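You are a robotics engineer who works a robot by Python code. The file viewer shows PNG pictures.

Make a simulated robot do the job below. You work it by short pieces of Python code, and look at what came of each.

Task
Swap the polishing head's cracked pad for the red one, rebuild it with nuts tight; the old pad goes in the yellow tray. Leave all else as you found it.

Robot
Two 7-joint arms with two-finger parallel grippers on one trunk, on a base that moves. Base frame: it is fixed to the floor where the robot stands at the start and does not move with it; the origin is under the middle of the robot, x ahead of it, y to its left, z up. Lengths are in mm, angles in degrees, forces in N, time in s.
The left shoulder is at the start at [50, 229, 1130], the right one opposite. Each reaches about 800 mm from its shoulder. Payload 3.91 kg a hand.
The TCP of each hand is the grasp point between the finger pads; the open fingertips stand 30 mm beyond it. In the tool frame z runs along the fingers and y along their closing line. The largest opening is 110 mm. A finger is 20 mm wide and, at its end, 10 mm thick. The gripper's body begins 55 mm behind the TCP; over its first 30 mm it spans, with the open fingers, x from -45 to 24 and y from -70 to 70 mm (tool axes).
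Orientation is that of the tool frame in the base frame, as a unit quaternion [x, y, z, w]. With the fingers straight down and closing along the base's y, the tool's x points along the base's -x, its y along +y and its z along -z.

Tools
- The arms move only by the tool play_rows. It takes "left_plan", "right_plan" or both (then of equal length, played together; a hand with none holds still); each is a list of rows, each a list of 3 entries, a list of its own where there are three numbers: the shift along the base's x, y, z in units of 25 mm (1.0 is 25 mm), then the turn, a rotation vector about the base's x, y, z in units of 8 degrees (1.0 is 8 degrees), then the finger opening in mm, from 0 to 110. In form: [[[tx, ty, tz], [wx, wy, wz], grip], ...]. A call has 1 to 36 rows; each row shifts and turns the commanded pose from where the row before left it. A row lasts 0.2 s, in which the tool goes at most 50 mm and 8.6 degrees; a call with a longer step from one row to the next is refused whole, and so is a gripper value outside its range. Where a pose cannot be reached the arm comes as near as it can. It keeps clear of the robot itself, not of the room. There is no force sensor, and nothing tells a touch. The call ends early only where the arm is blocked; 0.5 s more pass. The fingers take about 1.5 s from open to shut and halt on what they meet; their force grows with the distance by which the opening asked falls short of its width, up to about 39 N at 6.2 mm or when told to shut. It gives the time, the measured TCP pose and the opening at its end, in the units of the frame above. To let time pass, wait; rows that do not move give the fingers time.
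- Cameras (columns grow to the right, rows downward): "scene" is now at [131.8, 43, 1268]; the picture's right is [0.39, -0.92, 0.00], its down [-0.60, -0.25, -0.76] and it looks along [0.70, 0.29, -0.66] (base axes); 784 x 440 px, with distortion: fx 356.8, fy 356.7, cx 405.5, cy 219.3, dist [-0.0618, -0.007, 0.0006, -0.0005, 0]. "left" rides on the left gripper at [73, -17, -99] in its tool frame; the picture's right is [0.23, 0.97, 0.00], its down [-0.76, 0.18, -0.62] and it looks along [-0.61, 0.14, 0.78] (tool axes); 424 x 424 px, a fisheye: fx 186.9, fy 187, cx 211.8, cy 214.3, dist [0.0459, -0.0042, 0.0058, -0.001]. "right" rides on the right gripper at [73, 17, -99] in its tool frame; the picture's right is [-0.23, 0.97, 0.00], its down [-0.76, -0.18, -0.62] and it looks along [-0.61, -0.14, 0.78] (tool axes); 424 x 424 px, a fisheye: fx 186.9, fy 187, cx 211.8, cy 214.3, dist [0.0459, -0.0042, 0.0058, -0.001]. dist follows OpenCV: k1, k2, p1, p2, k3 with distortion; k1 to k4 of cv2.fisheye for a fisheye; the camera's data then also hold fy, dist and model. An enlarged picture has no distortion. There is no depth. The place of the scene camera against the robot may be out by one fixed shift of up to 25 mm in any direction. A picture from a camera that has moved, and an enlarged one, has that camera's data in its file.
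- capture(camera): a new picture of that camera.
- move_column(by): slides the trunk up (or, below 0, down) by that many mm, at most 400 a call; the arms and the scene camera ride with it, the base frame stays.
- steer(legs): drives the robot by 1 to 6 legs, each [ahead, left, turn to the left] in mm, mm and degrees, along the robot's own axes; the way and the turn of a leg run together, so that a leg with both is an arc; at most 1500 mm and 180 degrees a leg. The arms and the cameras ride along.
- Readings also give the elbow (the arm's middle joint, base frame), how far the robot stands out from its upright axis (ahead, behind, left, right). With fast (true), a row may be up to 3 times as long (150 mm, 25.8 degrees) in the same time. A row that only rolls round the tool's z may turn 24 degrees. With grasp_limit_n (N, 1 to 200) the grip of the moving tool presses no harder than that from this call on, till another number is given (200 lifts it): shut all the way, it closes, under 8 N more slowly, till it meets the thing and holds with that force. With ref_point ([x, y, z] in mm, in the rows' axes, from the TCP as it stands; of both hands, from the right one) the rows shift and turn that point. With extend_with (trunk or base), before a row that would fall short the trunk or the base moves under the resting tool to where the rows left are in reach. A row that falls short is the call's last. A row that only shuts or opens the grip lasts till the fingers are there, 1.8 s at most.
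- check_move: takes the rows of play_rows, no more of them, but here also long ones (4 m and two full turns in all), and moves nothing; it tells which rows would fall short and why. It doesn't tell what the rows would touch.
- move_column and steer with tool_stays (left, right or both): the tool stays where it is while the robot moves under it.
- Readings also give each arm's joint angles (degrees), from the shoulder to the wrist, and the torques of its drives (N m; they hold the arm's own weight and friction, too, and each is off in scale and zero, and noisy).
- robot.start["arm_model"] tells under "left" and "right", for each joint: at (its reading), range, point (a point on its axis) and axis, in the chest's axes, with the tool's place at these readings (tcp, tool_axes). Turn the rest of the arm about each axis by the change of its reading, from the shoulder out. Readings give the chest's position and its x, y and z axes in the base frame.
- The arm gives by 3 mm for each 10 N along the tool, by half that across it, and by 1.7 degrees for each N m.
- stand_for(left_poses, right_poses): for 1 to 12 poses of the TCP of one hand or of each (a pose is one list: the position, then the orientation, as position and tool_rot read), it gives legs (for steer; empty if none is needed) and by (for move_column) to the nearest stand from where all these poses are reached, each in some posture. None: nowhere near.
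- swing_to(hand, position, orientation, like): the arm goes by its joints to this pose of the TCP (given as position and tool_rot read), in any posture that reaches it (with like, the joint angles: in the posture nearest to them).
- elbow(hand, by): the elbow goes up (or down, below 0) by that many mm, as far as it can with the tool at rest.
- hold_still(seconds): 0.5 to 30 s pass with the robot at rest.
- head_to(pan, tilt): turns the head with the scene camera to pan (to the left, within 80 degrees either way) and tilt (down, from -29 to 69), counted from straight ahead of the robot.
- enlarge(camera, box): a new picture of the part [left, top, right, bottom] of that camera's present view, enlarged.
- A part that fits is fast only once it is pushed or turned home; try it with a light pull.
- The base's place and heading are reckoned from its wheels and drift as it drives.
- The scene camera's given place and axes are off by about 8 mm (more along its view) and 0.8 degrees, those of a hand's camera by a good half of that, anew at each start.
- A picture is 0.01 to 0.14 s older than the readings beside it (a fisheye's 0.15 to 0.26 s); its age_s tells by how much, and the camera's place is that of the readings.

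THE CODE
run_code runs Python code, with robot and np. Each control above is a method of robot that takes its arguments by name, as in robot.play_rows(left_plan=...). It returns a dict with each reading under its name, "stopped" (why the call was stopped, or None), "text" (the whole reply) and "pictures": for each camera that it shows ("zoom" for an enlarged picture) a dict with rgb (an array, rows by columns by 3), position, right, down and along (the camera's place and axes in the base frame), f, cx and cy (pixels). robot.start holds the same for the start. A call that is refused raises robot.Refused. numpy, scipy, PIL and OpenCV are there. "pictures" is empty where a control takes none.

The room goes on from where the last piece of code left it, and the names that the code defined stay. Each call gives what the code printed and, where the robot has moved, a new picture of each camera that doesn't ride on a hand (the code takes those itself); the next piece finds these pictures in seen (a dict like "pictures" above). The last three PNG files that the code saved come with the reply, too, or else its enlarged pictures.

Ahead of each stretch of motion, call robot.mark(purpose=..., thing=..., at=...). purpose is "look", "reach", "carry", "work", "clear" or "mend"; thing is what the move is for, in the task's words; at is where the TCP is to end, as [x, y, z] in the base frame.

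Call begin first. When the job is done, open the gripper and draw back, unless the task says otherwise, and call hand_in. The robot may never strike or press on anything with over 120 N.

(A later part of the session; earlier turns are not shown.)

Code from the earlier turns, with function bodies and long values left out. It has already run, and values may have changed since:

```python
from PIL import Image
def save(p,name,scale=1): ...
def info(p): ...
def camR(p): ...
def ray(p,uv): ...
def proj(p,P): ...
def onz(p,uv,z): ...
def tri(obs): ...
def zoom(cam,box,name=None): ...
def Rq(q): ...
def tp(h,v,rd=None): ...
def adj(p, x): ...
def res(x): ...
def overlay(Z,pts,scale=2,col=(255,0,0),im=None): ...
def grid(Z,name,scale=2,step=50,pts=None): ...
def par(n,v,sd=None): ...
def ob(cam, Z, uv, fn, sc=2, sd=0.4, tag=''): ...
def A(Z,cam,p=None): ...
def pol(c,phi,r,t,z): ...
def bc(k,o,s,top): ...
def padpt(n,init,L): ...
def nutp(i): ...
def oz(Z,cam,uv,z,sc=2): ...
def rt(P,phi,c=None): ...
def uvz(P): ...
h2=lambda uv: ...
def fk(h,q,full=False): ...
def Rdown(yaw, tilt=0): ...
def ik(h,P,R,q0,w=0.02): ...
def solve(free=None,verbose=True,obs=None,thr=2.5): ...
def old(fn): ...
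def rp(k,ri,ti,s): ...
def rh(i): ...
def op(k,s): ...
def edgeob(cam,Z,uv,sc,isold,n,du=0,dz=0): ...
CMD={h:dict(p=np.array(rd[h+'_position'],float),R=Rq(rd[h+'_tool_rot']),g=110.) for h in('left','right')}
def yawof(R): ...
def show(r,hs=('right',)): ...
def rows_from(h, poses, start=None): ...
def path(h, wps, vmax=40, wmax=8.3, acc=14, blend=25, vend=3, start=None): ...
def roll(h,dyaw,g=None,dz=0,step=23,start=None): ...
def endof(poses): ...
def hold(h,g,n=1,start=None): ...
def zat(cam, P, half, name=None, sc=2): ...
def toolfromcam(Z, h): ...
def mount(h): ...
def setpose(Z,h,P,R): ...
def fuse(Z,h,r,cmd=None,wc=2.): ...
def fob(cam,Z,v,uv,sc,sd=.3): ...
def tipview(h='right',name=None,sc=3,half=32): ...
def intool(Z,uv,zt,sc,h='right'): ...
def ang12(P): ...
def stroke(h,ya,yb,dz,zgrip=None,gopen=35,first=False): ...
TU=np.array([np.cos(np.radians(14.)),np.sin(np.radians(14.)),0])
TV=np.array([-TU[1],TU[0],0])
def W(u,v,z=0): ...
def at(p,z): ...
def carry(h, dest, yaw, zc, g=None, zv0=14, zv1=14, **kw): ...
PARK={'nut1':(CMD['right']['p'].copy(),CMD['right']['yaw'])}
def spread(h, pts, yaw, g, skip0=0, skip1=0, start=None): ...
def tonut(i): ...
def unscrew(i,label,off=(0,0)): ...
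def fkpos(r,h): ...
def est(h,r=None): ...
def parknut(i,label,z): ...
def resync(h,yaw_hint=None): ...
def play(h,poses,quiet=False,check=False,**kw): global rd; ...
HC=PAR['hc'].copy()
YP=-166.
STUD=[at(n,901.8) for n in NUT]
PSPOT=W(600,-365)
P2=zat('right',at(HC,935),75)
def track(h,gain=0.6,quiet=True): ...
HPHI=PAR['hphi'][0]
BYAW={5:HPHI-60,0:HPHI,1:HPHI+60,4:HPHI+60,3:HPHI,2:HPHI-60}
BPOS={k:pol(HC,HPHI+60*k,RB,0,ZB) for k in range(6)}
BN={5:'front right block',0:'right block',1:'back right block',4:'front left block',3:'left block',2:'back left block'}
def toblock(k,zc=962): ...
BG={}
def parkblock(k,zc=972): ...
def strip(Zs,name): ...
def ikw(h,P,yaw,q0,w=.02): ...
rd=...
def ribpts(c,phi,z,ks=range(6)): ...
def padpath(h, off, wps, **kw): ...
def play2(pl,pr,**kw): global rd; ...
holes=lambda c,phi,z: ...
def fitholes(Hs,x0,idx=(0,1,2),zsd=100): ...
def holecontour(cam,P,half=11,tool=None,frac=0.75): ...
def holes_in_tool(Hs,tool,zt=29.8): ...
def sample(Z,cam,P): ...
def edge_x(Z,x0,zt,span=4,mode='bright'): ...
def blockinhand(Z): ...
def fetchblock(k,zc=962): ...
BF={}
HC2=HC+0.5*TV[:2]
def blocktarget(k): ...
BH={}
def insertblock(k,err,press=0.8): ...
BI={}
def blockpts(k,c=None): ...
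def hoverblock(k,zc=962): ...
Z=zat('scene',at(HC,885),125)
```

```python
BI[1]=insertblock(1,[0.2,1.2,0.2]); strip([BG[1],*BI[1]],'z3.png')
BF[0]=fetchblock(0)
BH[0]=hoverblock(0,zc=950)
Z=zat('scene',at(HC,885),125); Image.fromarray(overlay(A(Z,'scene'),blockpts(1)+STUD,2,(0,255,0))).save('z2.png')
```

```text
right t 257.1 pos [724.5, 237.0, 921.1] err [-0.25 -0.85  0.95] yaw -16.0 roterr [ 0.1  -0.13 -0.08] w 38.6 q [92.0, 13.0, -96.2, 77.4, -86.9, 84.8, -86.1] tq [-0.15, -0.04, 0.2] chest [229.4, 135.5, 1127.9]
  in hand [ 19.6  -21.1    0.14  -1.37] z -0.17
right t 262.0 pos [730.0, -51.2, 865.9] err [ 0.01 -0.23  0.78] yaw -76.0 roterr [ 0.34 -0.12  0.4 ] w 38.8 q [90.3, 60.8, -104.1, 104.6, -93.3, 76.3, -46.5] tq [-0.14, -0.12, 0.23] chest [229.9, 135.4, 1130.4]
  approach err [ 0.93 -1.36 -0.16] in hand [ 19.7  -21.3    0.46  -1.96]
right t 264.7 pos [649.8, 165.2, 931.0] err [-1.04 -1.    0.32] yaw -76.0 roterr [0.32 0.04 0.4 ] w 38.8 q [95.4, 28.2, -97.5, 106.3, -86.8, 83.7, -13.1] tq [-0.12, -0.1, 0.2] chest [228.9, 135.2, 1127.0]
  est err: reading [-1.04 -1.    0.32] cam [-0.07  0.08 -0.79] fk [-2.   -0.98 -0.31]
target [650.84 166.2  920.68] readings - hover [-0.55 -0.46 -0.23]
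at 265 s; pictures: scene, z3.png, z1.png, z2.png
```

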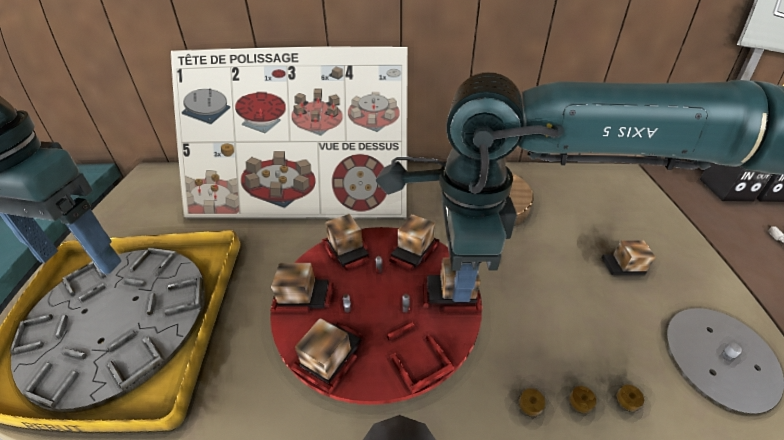

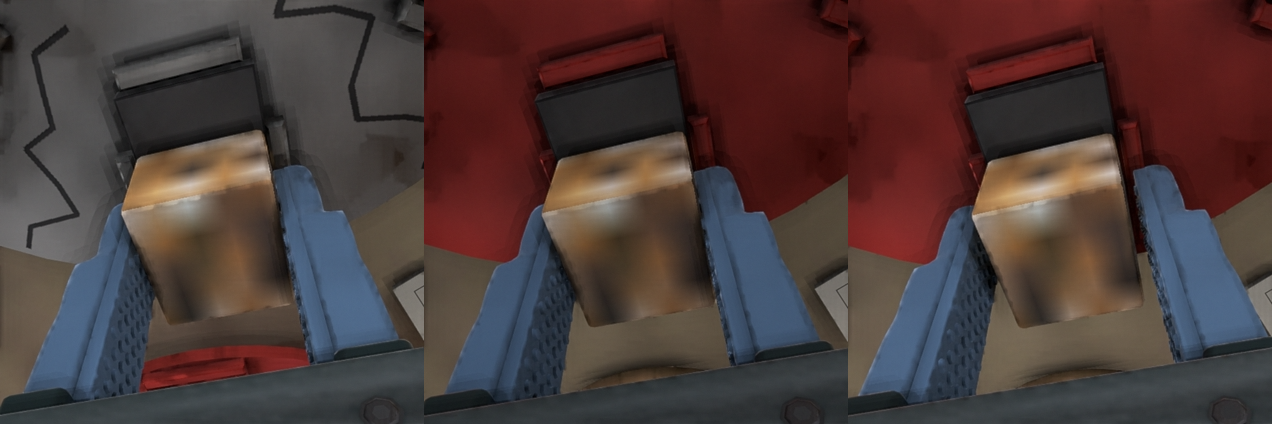

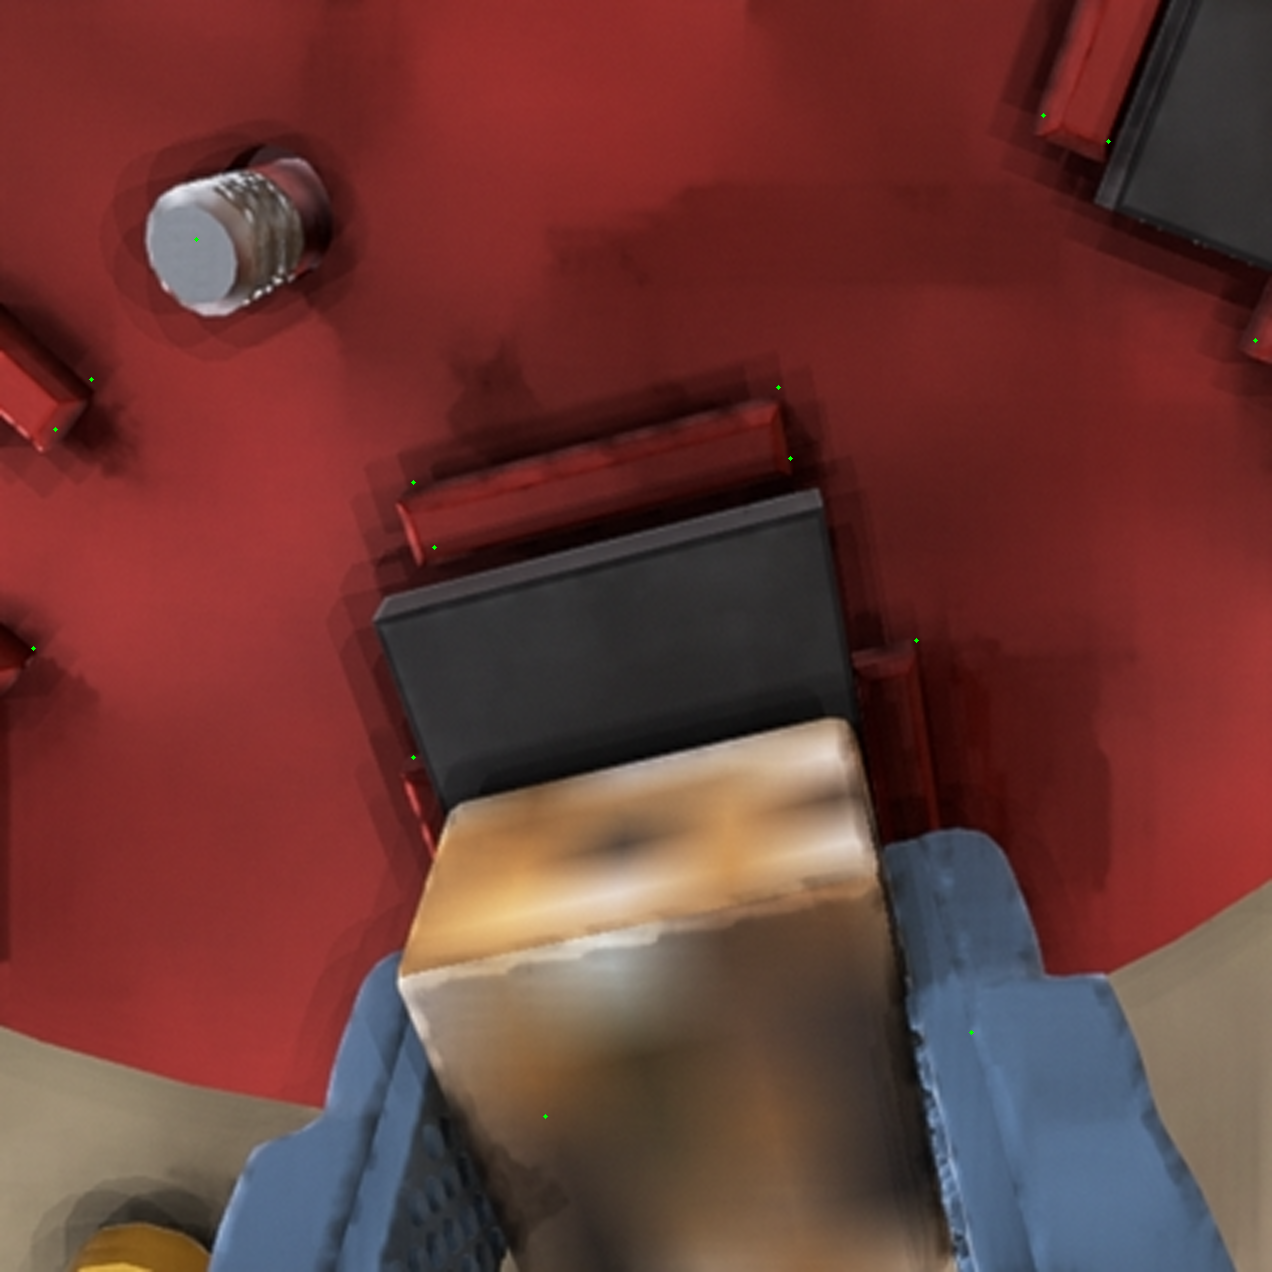

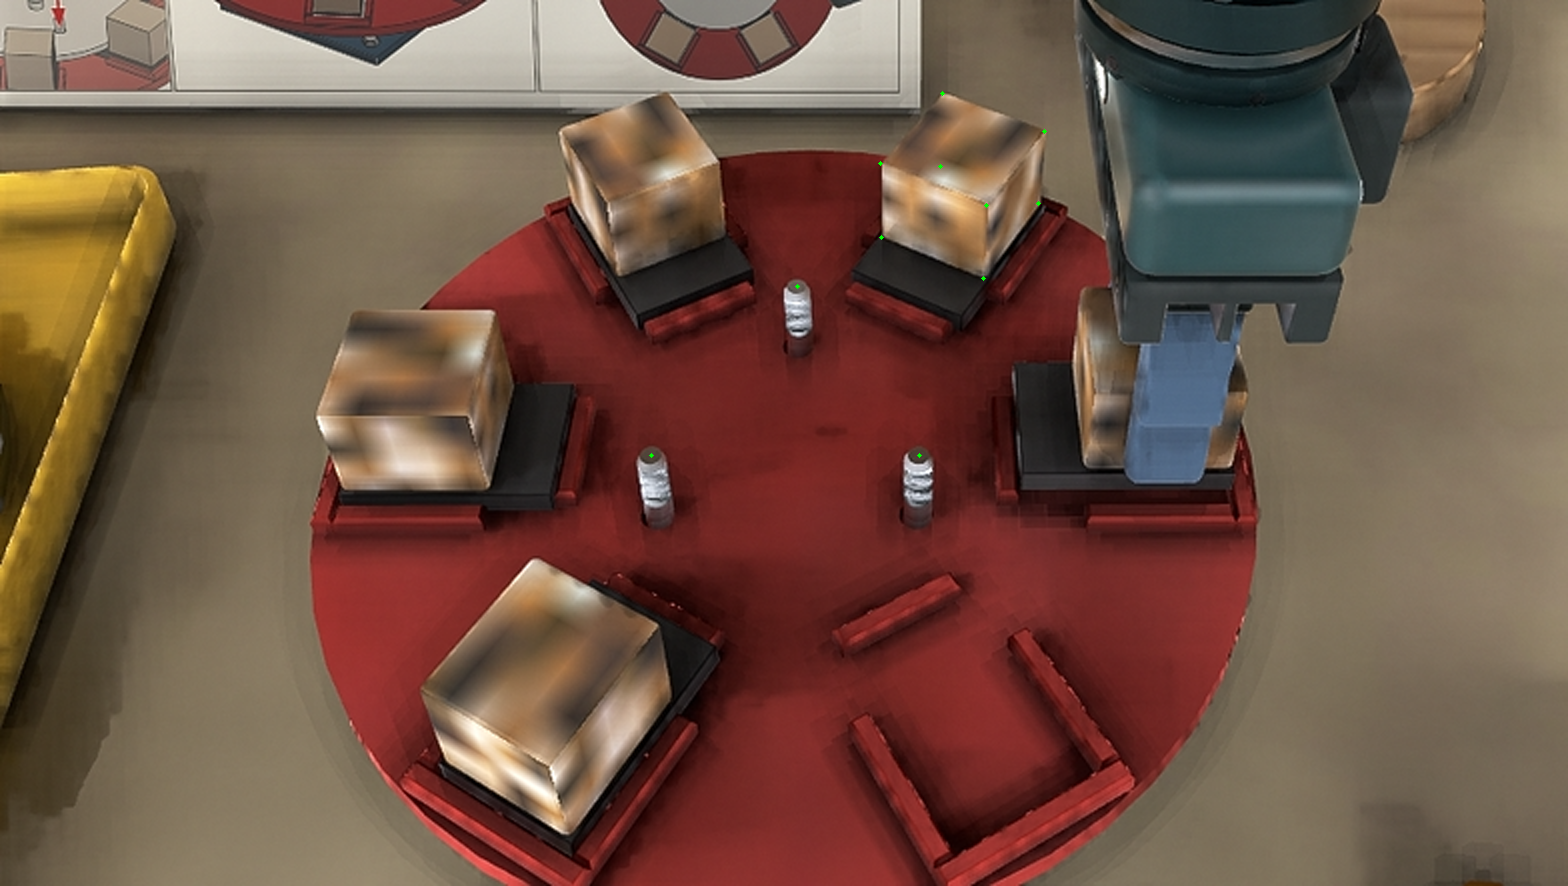

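```python
BI[0]=insertblock(0,[-0.5,0.6,-0.2]); strip([BG[0],*BI[0]],'z3.png')
BF[5]=fetchblock(5)
BH[5]=hoverblock(5,zc=974)
Z=zat('scene',at(HC,885),125); Image.fromarray(overlay(A(Z,'scene'),blockpts(0)+STUD,2,(0,255,0))).save('z2.png')
```

```text
right t 266.2 pos [651.2, 164.5, 920.9] err [ 0.36 -1.7   1.02] yaw -76.0 roterr [ 0.34 -0.12  0.4 ] w 38.8 q [94.4, 28.3, -98.2, 106.2, -88.0, 82.8, -13.2] tq [-0.16, -0.08, 0.23] chest [228.8, 135.2, 1127.1]
  in hand [ 19.7  -21.     0.24  -1.37] z -0.22
right t 270.6 pos [819.6, -106.0, 865.5] err [ 0.03 -0.87  0.42] yaw -76.0 roterr [ 0.34 -0.12  0.4 ] w 38.7 q [87.0, 55.9, -99.4, 79.7, -89.4, 77.8, -66.8] tq [-0.15, -0.18, 0.24] chest [229.2, 136.2, 1131.4]
  approach err [ 0.37 -0.51 -0.14] in hand [ 19.2  -21.9    0.04  -2.16]
right t 274.3 pos [552.1, 194.0, 930.4] err [-0.   -0.97 -0.14] yaw -136.0 roterr [ 0.26 -0.02  0.43] w 39.0 q [97.8, 20.0, -99.1, 118.4, -86.7, 80.7, 66.9] tq [-0.16, -0.1, 0.2] chest [230.3, 134.8, 1129.9]
  est err: reading [-0.   -0.97 -0.14] cam [-0.7  -0.79 -1.07] fk [ 0.45 -1.64  0.38]
target [552.1  194.97 920.54] readings - hover [-0.35 -0.88 -0.6 ]
at 274 s; pictures: scene, z3.png, z1.png, z2.png
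```

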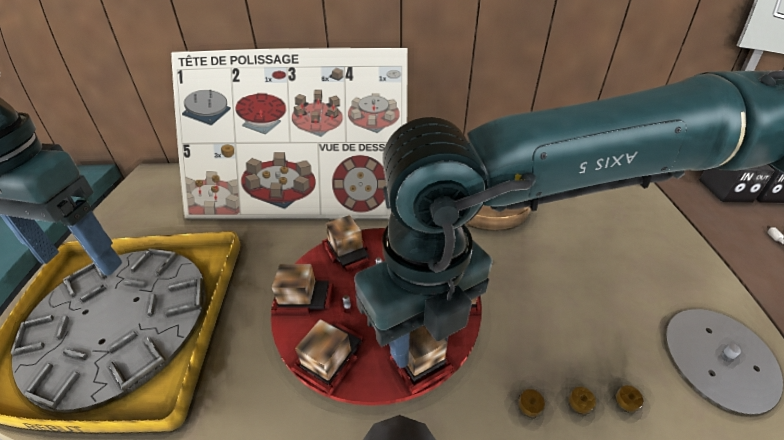

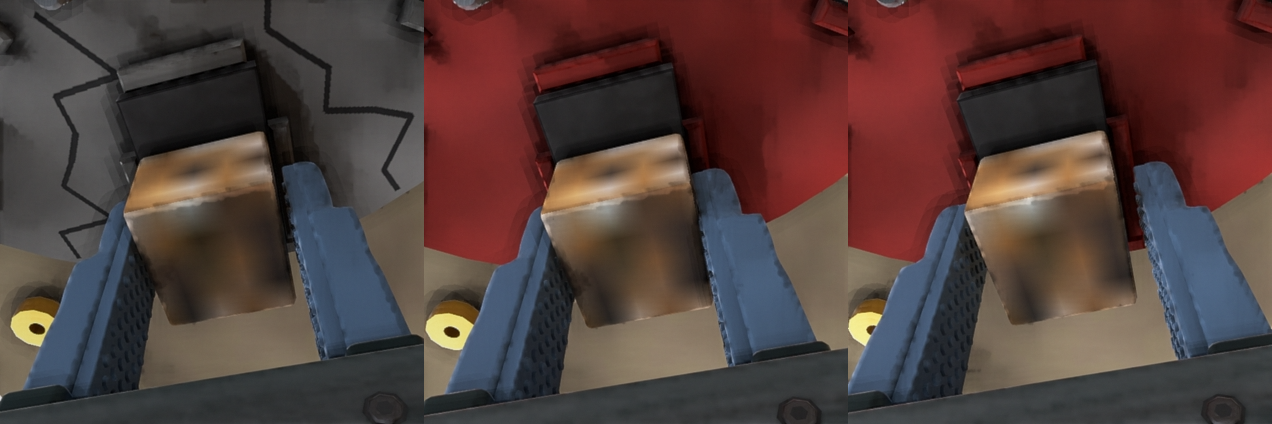

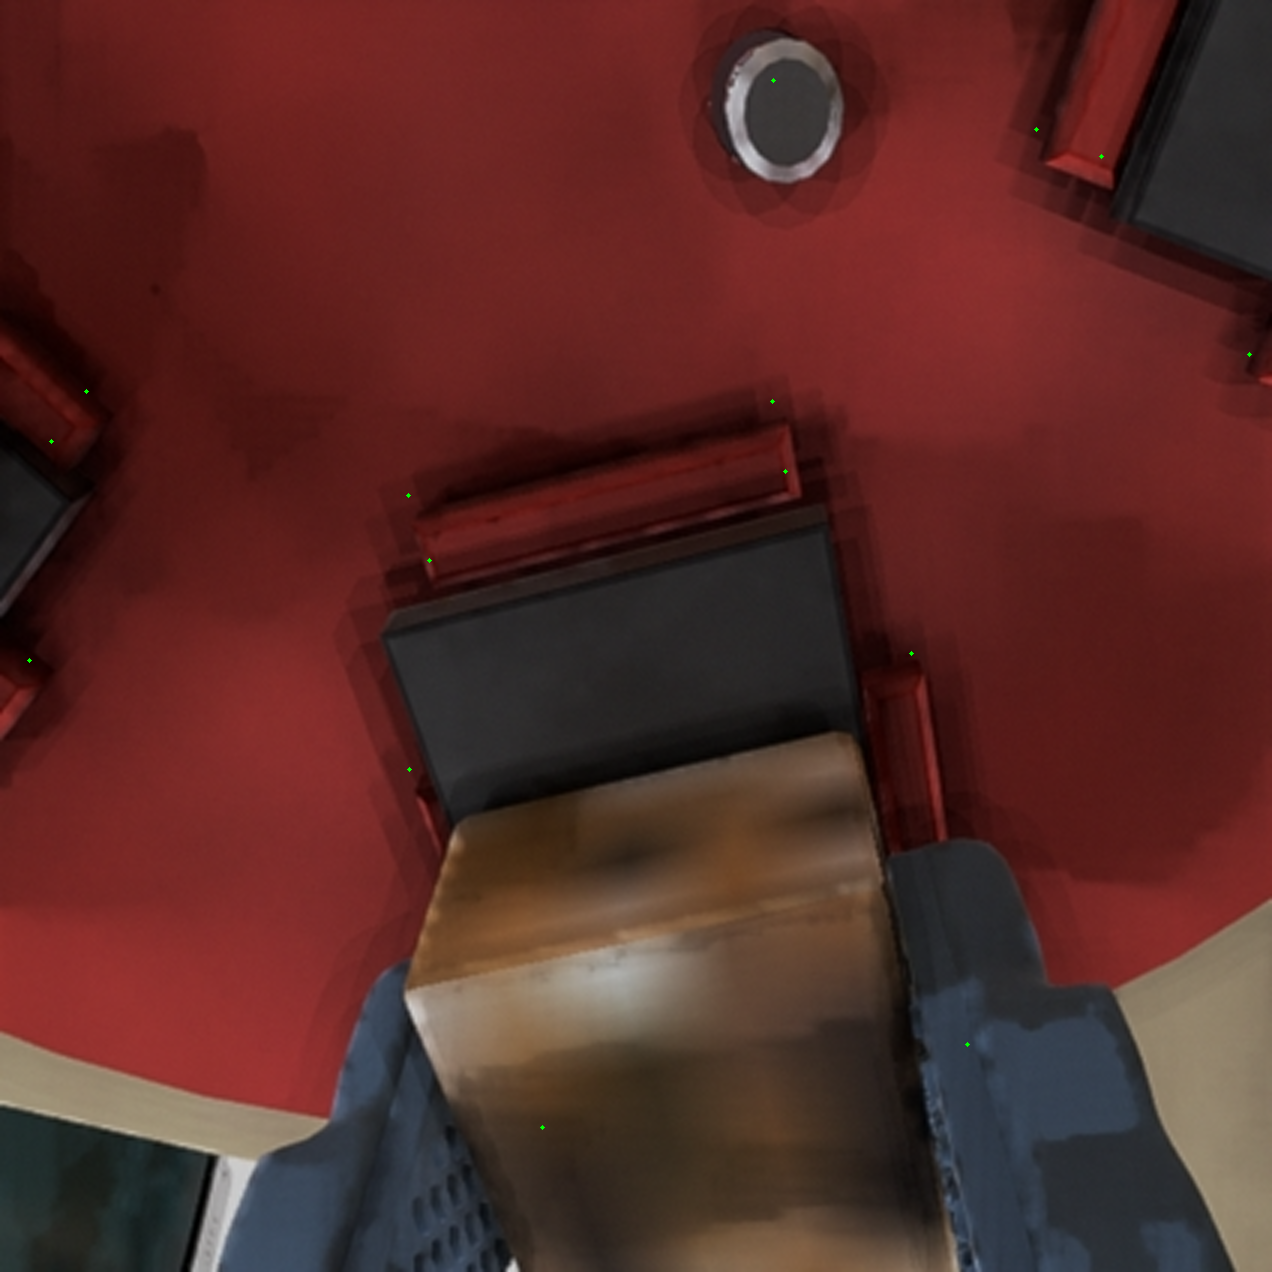

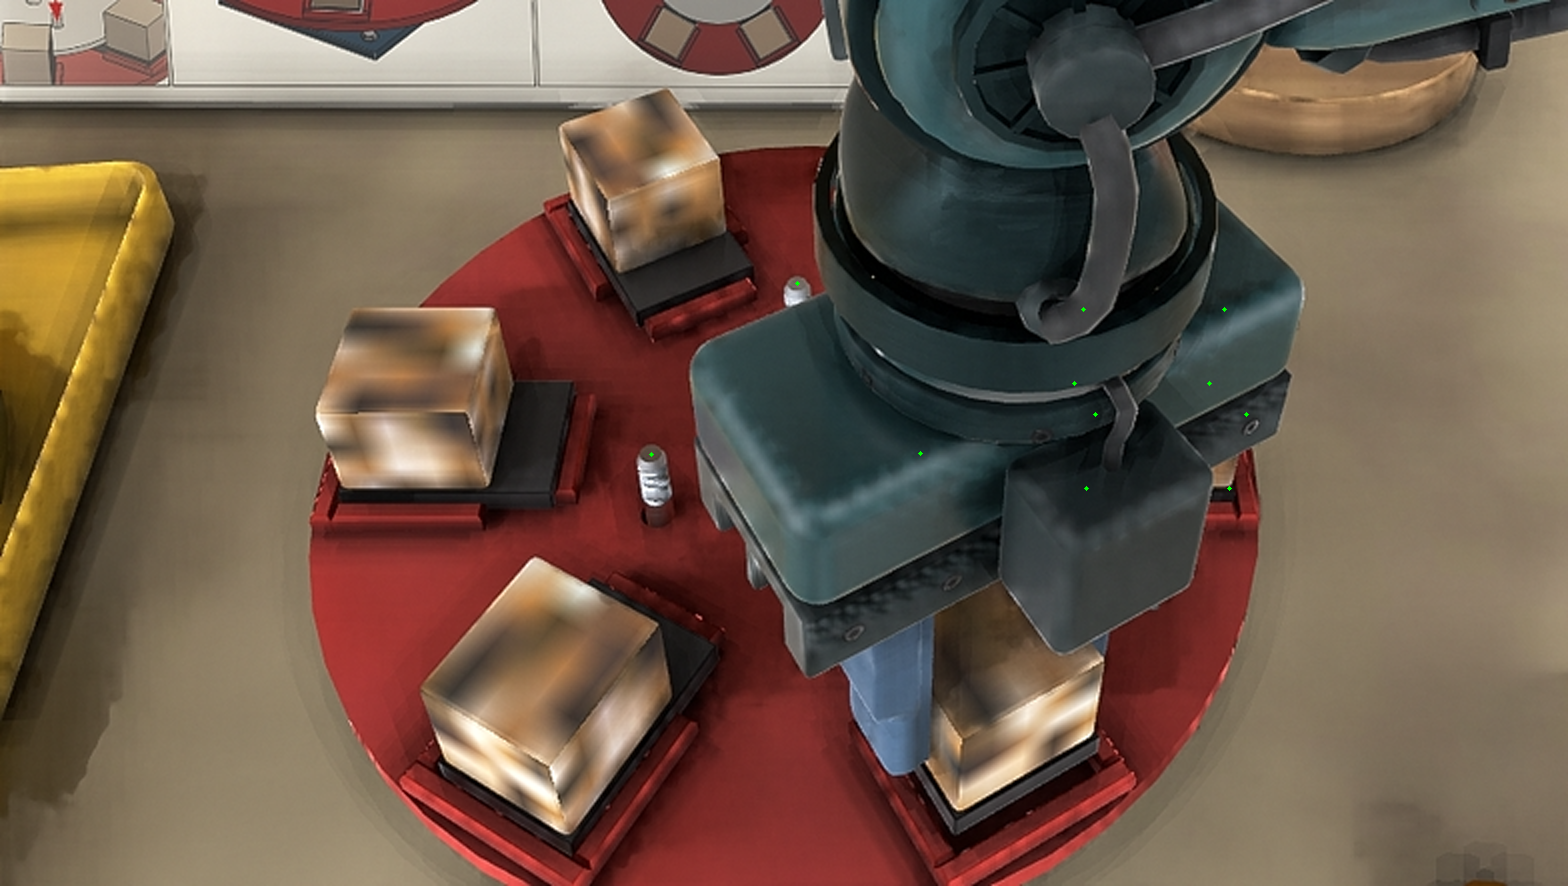

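```python
BI[5]=insertblock(5,[0.7,1.3,-0.5]); strip([BG[5],*BI[5]],'z3.png')
c=CMD['right']; D,y=PARK['plate']
robot.mark(purpose='reach',thing='clamp plate',at=D.tolist())
ps=path('right',spread('right',[at(c['p'],962),W(595,-100,962),at(D,905),at(D,880)],YP,30,1,1),blend=25)
play('right',ps+hold('right',30,2,endof(ps))); est('right')
P4=zat('right',at(PSPOT,825),75); fuse(P4,'right',rd,CMD['right']['p'],1); grid(P4,'z1.png',2)
Z=zat('scene',at(HC,880),125); Image.fromarray(overlay(A(Z,'scene'),sum([blockpts(k) for k in range(6)],[])+STUD,2,(0,255,0))).save('z2.png'); SB6=Z
```

```text
right t 275.8 pos [551.7, 193.0, 920.3] err [-0.4  -1.97  0.56] yaw -136.0 roterr [ 0.26 -0.02  0.43] w 39.0 q [96.8, 19.9, -100.1, 118.5, -88.2, 80.0, 67.3] tq [-0.29, -0.16, 0.21] chest [230.2, 134.8, 1129.9]
  in hand [ 19.2  -21.9    0.04  -2.16] z -0.47
right t 280.1 pos [671.4, -209.4, 879.5] err [ 0.53 -0.33 -0.5 ] yaw -166.0 roterr [0.1  0.13 0.36] w 30.4 q [90.5, 90.2, -102.0, 113.2, -94.5, 79.3, 22.8] tq [-0.18, -0.1, 0.23] chest [230.7, 135.0, 1130.6]
  est err: reading [ 0.53 -0.33 -0.5 ] cam [-0.6  -0.22 -0.19] fk [ 0.98 -1.28  0.07]
at 280 s; pictures: scene, z3.png, z1.png, z2.png
```

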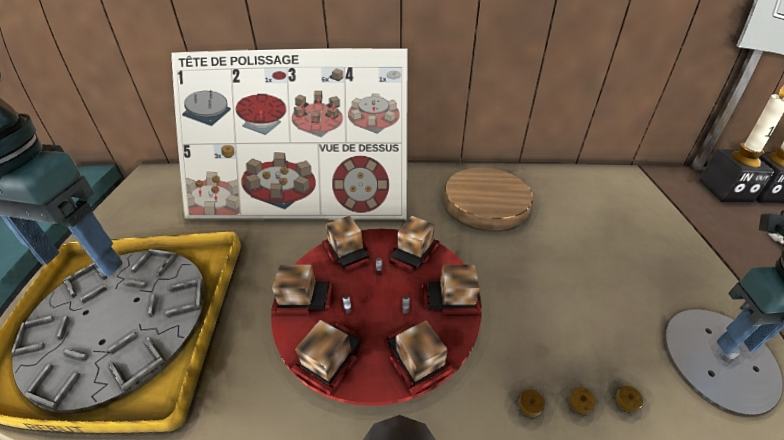

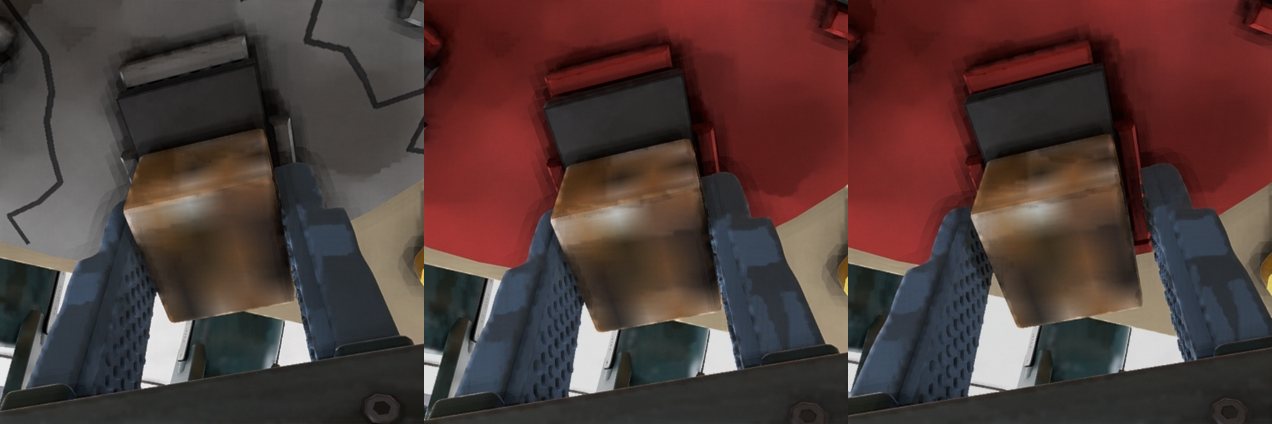

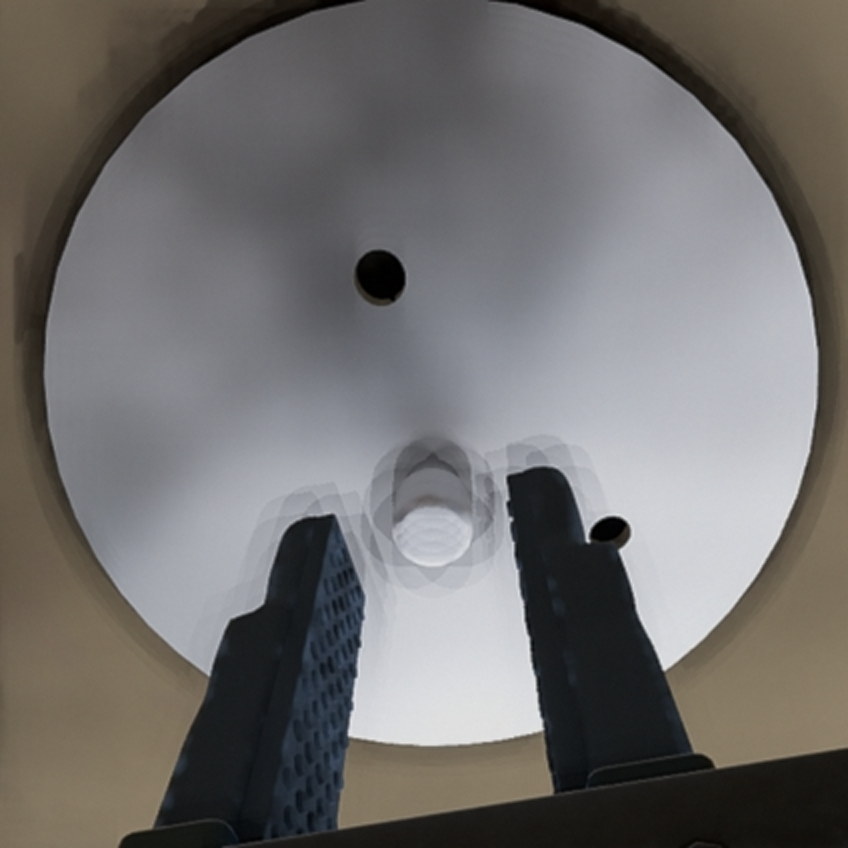

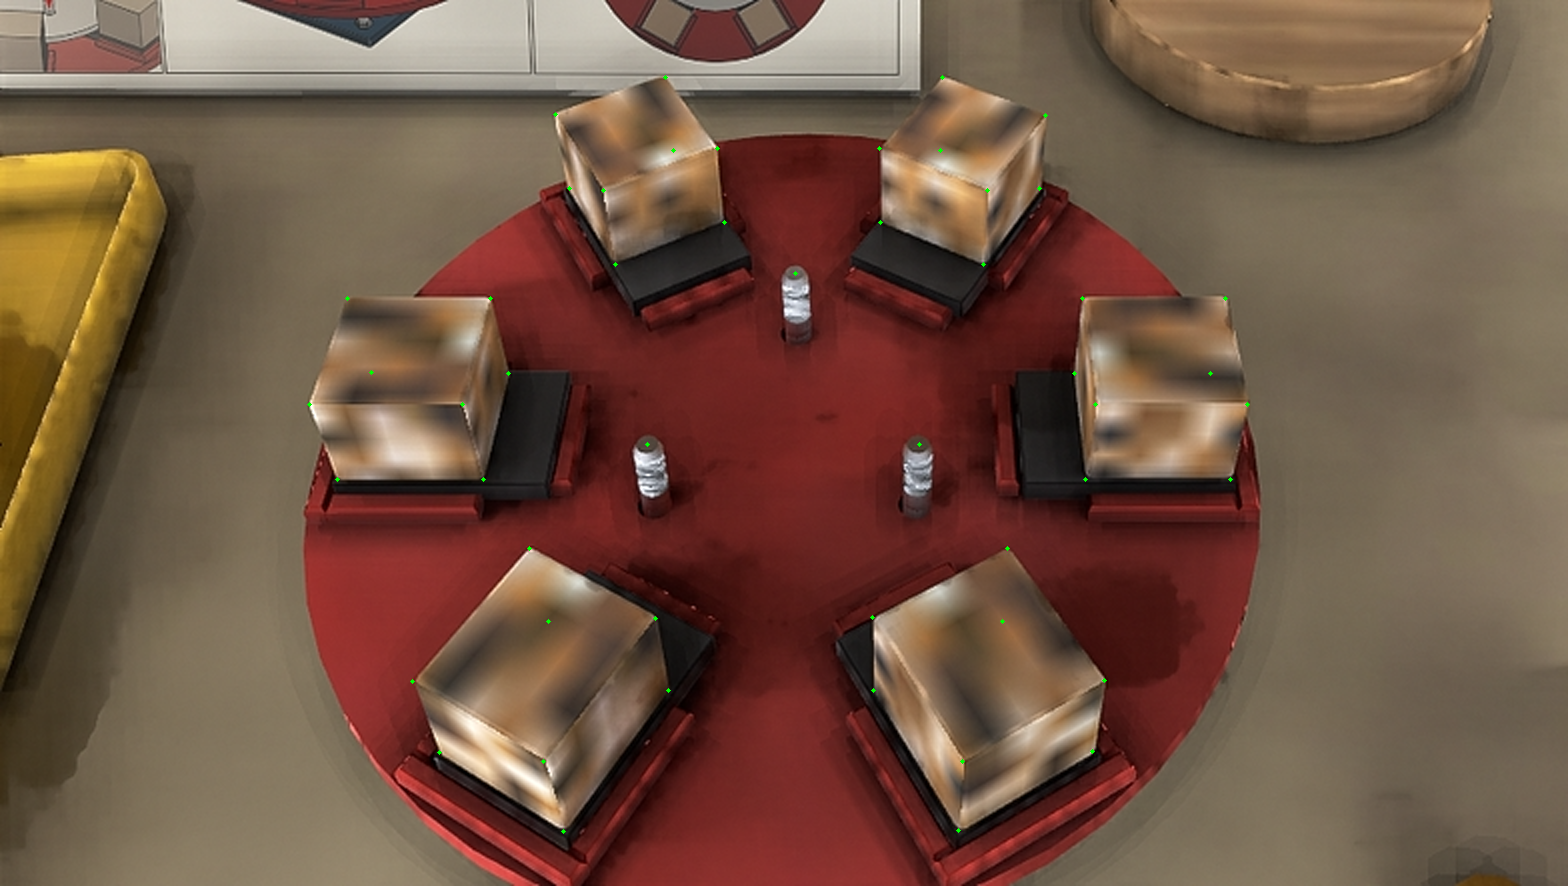

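```python
a=oz(P4,'right',[(380,277),(610,533)],824.6); kb=oz(P4,'right',[(433,536)],845.1)[0]
print(a,kb,P4['tool'][0], a[0][:2]-41.86*TU[:2])
cen=(kb[:2]+a[0][:2]-41.86*TU[:2])/2
CMD['right']['p']=P4['tool'][0].copy()
play('right',path('right',[(at(cen,858.8),YP,28)],vmax=12),quiet=True)
play('right',hold('right',0,2))
P5=zat('right',at(PSPOT,825),75); fuse(P5,'right',rd,CMD['right']['p'],1); grid(P5,'z1.png',2)
print('first grasp',intool(P2,[(378,271),(601,513)],34.3,2))
```

```text
[[ 710.47 -199.32  824.6 ]
 [ 658.51 -249.63  824.6 ]] [ 668.72 -209.52  845.1 ] [ 670.85 -209.25  879.77] [ 669.85 -209.45]
right t 282.0 pos [668.3, -209.2, 859.4] err [-0.98  0.28  0.6 ] yaw -166.0 roterr [0.23 0.03 0.36] w 14.9 q [88.0, 89.7, -103.5, 112.8, -96.0, 75.6, 23.2] tq [-0.16, -0.11, 0.2] chest [230.7, 135.0, 1130.6]
first grasp [[ 40.61   0.36  34.3 ]
 [-22.18  36.19  34.3 ]]
at 282 s; pictures: scene, z1.png
```

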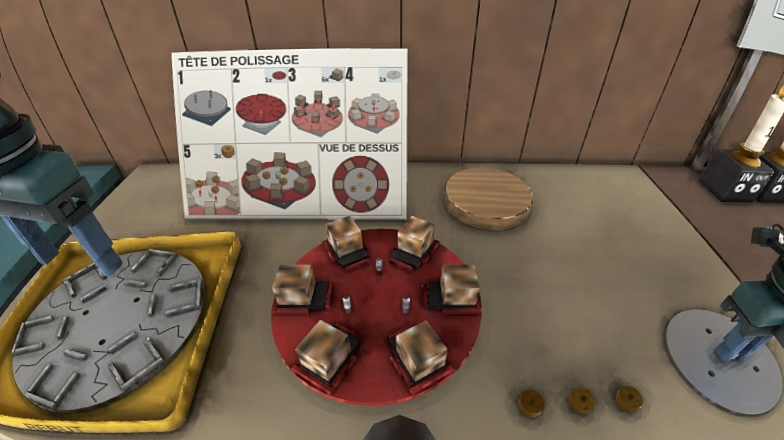

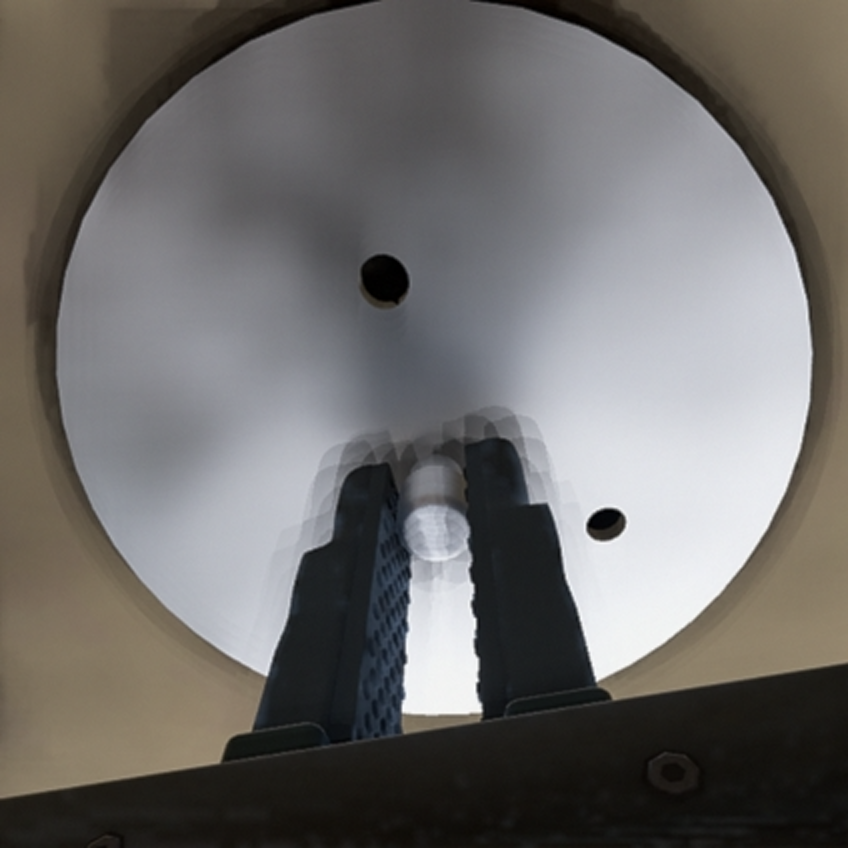

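```python
ht=intool(P5,[(384.5,281),(606,524)],34.3,2); print(ht)
def platepose(ht):
    # holes 2 (far) and 1 in tool xy -> centre and turn
    m=np.array([[41.86,0],[-20.93,36.25]]); d=ht[1,:2]-ht[0,:2]; d0=m[1]-m[0]
    a=np.arctan2(d[1],d[0])-np.arctan2(d0[1],d0[0]); R=np.array([[np.cos(a),-np.sin(a)],[np.sin(a),np.cos(a)]])
    return (ht[:,:2]-m@R.T).mean(0),np.degrees(a),np.linalg.norm(d)
pc,pa,ln=platepose(ht); print(pc,pa,ln)
YP2=YP+pa-0.3
TP=at(HC,923)-Rdown(YP2)@np.r_[pc,0]
robot.mark(purpose='carry',thing='clamp plate',at=TP.tolist())
track('right',0.4); c=CMD['right']
ps=path('right',[(at(c['p'],900),YP,0),(W(635,-140,970),YP2,0),(at(TP,970),YP2,0),(at(TP,959),YP2,0)],blend=30,vend=2)
play('right',ps+hold('right',0,2,endof(ps))); est('right')
P6=zat('right',at(HC,915)+[15,0,0],95); fuse(P6,'right',rd,None)
sc=lambda P:[np.r_[HC2+(p[:2]-HC2)*1.0065,p[2]] for p in P]
Image.fromarray(overlay(A(P6,'right'),sc(sum([blockpts(k)[::2] for k in range(6)],[]))+STUD,3,(0,255,0))).save('z1.png')
P7=zat('right',at(STUD[2],915),14); setpose(P7,'right',*P6['tool']); Image.fromarray(overlay(A(P7,'right'),STUD,2,(0,255,0))).save('z3.png')
Z=zat('scene',at(HC,915),85); Image.fromarray(overlay(A(Z,'scene'),sum([blockpts(k) for k in range(6)],[])+[at(s,924.7) for s in STUD],2,(0,255,0))).save('z2.png')
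print(P6['tool'][0]-at(TP,959),yawof(P6['tool'][1]))
```

```text
[[ 42.68   0.43  34.3 ]
 [-20.31  36.25  34.3 ]]
[0.84 0.15] 0.3762337880393336 72.46092495903461
right t 285.9 pos [625.4, 264.1, 959.5] err [ 0.19 -1.57  0.5 ] yaw -165.9 roterr [0.   0.   0.29] w 14.9 q [95.4, 9.8, -92.9, 92.9, -84.9, 87.7, 82.3] tq [-0.14, -0.06, 0.22] chest [230.2, 136.7, 1131.9]
  est err: reading [ 0.19 -1.57  0.5 ] cam [0.4  0.45 0.04] fk [0.38 1.26 1.04]
[ 0.29 -0.56  0.27] -165.7888175287134
at 286 s; pictures: scene, z1.png, z3.png, z2.png
```

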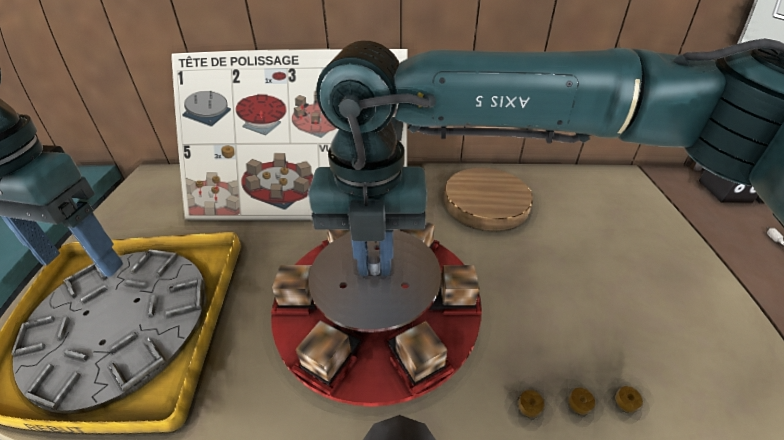

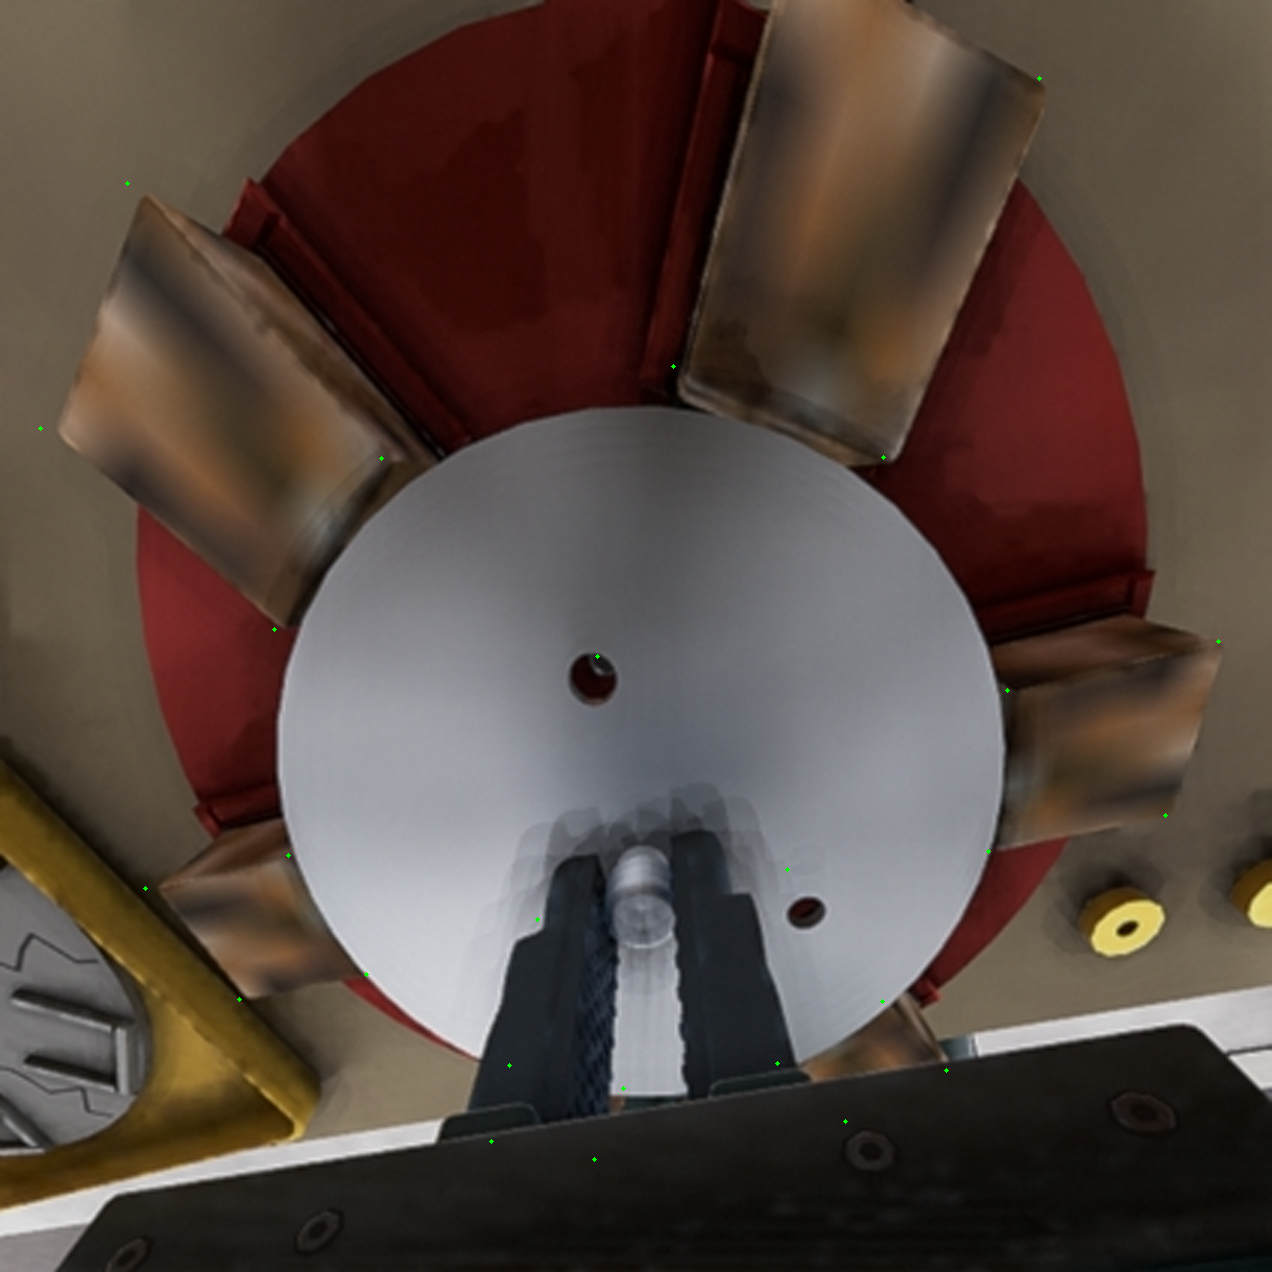

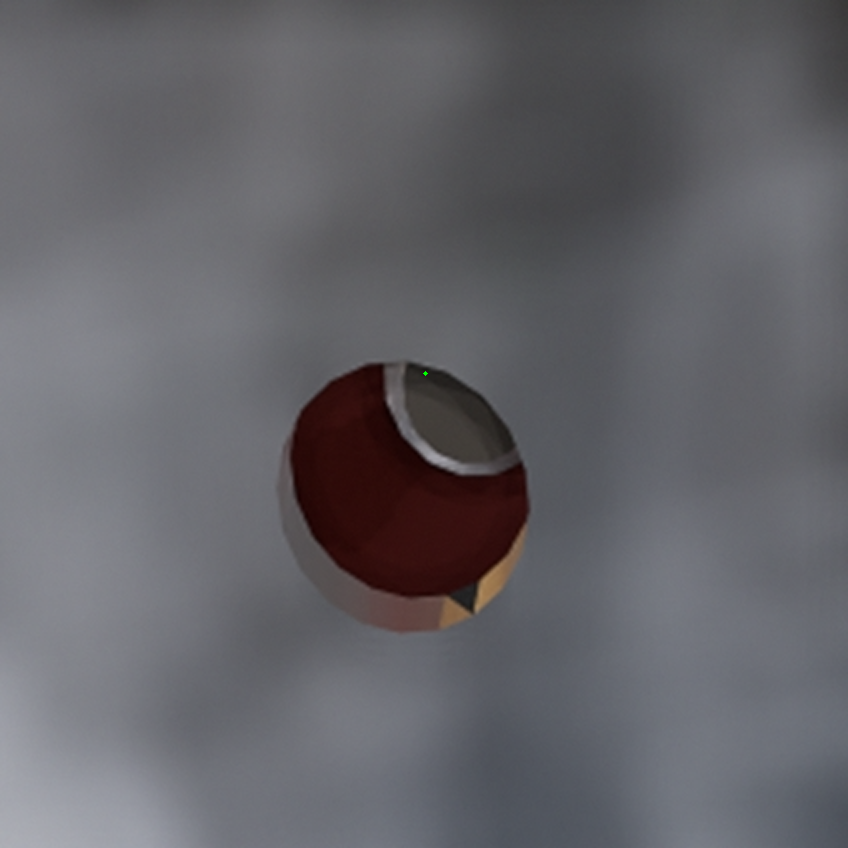

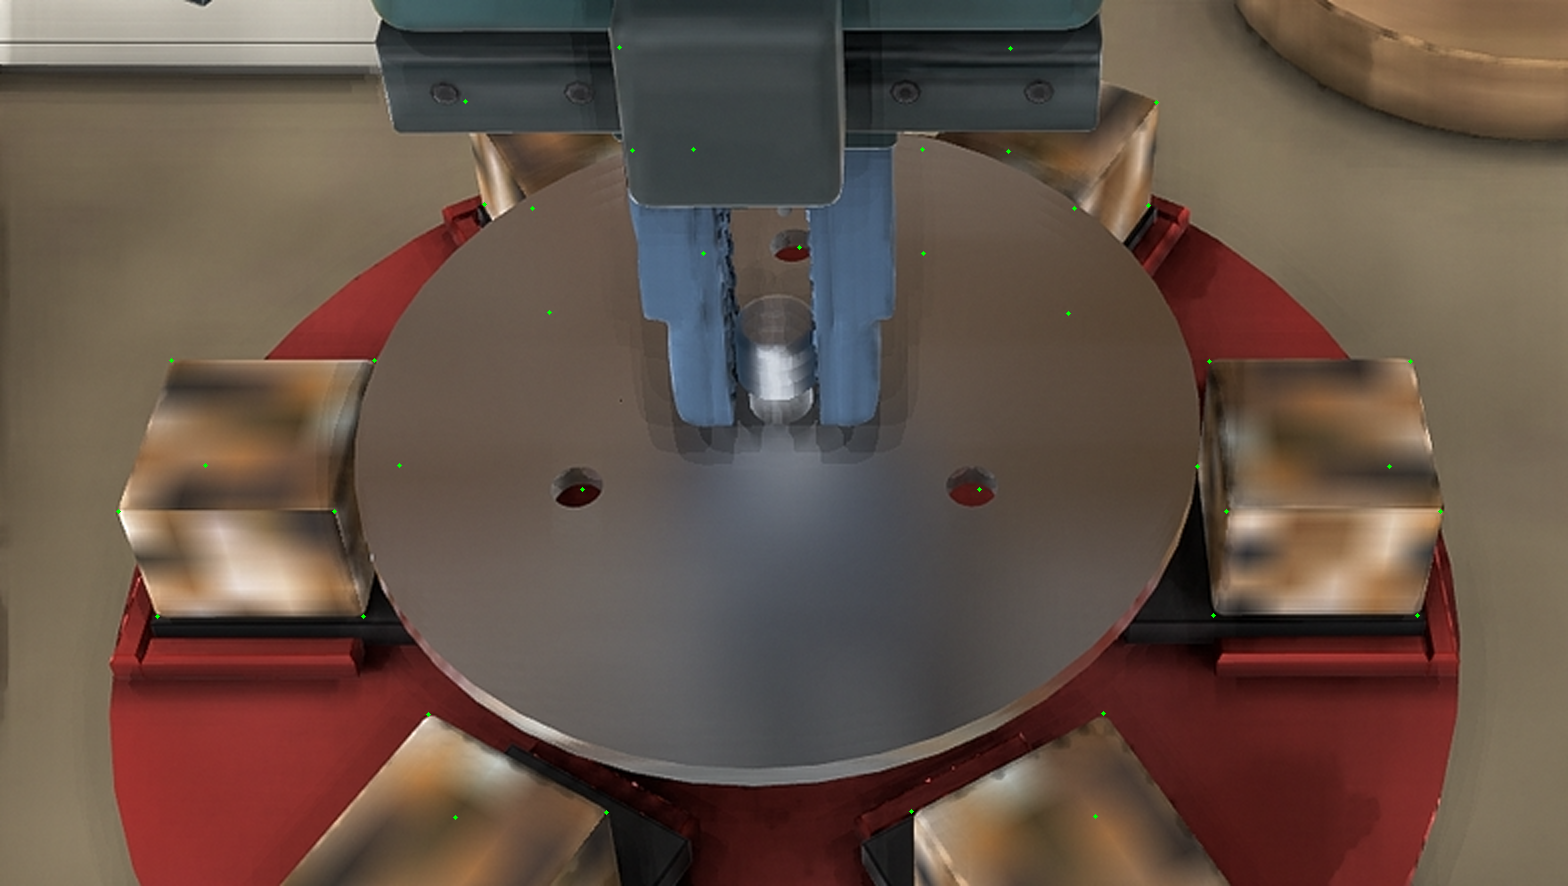

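```python
CMD['right']['p']=CMD['right']['p']+0.9*TU+1.2*TV+[0,0,0.5]
ps=[(at(TP,z),YP2,0) for z in (957,953,948.5,945,943,941.5,940,938.3,936.5,934.5)]
play('right',ps+[ps[-1]]); est('right')
P8=zat('right',at(HC,900)+[15,0,0],60,'z1.png',2)
Z=zat('scene',at(HC,900),60,'z2.png',2)
```

```text
right t 288.4 pos [625.1, 263.5, 933.3] err [-0.11 -2.17 -1.2 ] yaw -165.9 roterr [0.   0.   0.29] w 14.9 q [93.1, 10.0, -94.8, 93.4, -87.3, 85.5, 82.7] tq [-0.25, -0.14, 0.23] chest [230.2, 136.7, 1131.9]
  est err: reading [-0.11 -2.17 -1.2 ] cam [-0.68 -1.57 -1.11] fk [-0.1  -0.35  0.16]
at 288 s; pictures: scene, z1.png, z2.png
```

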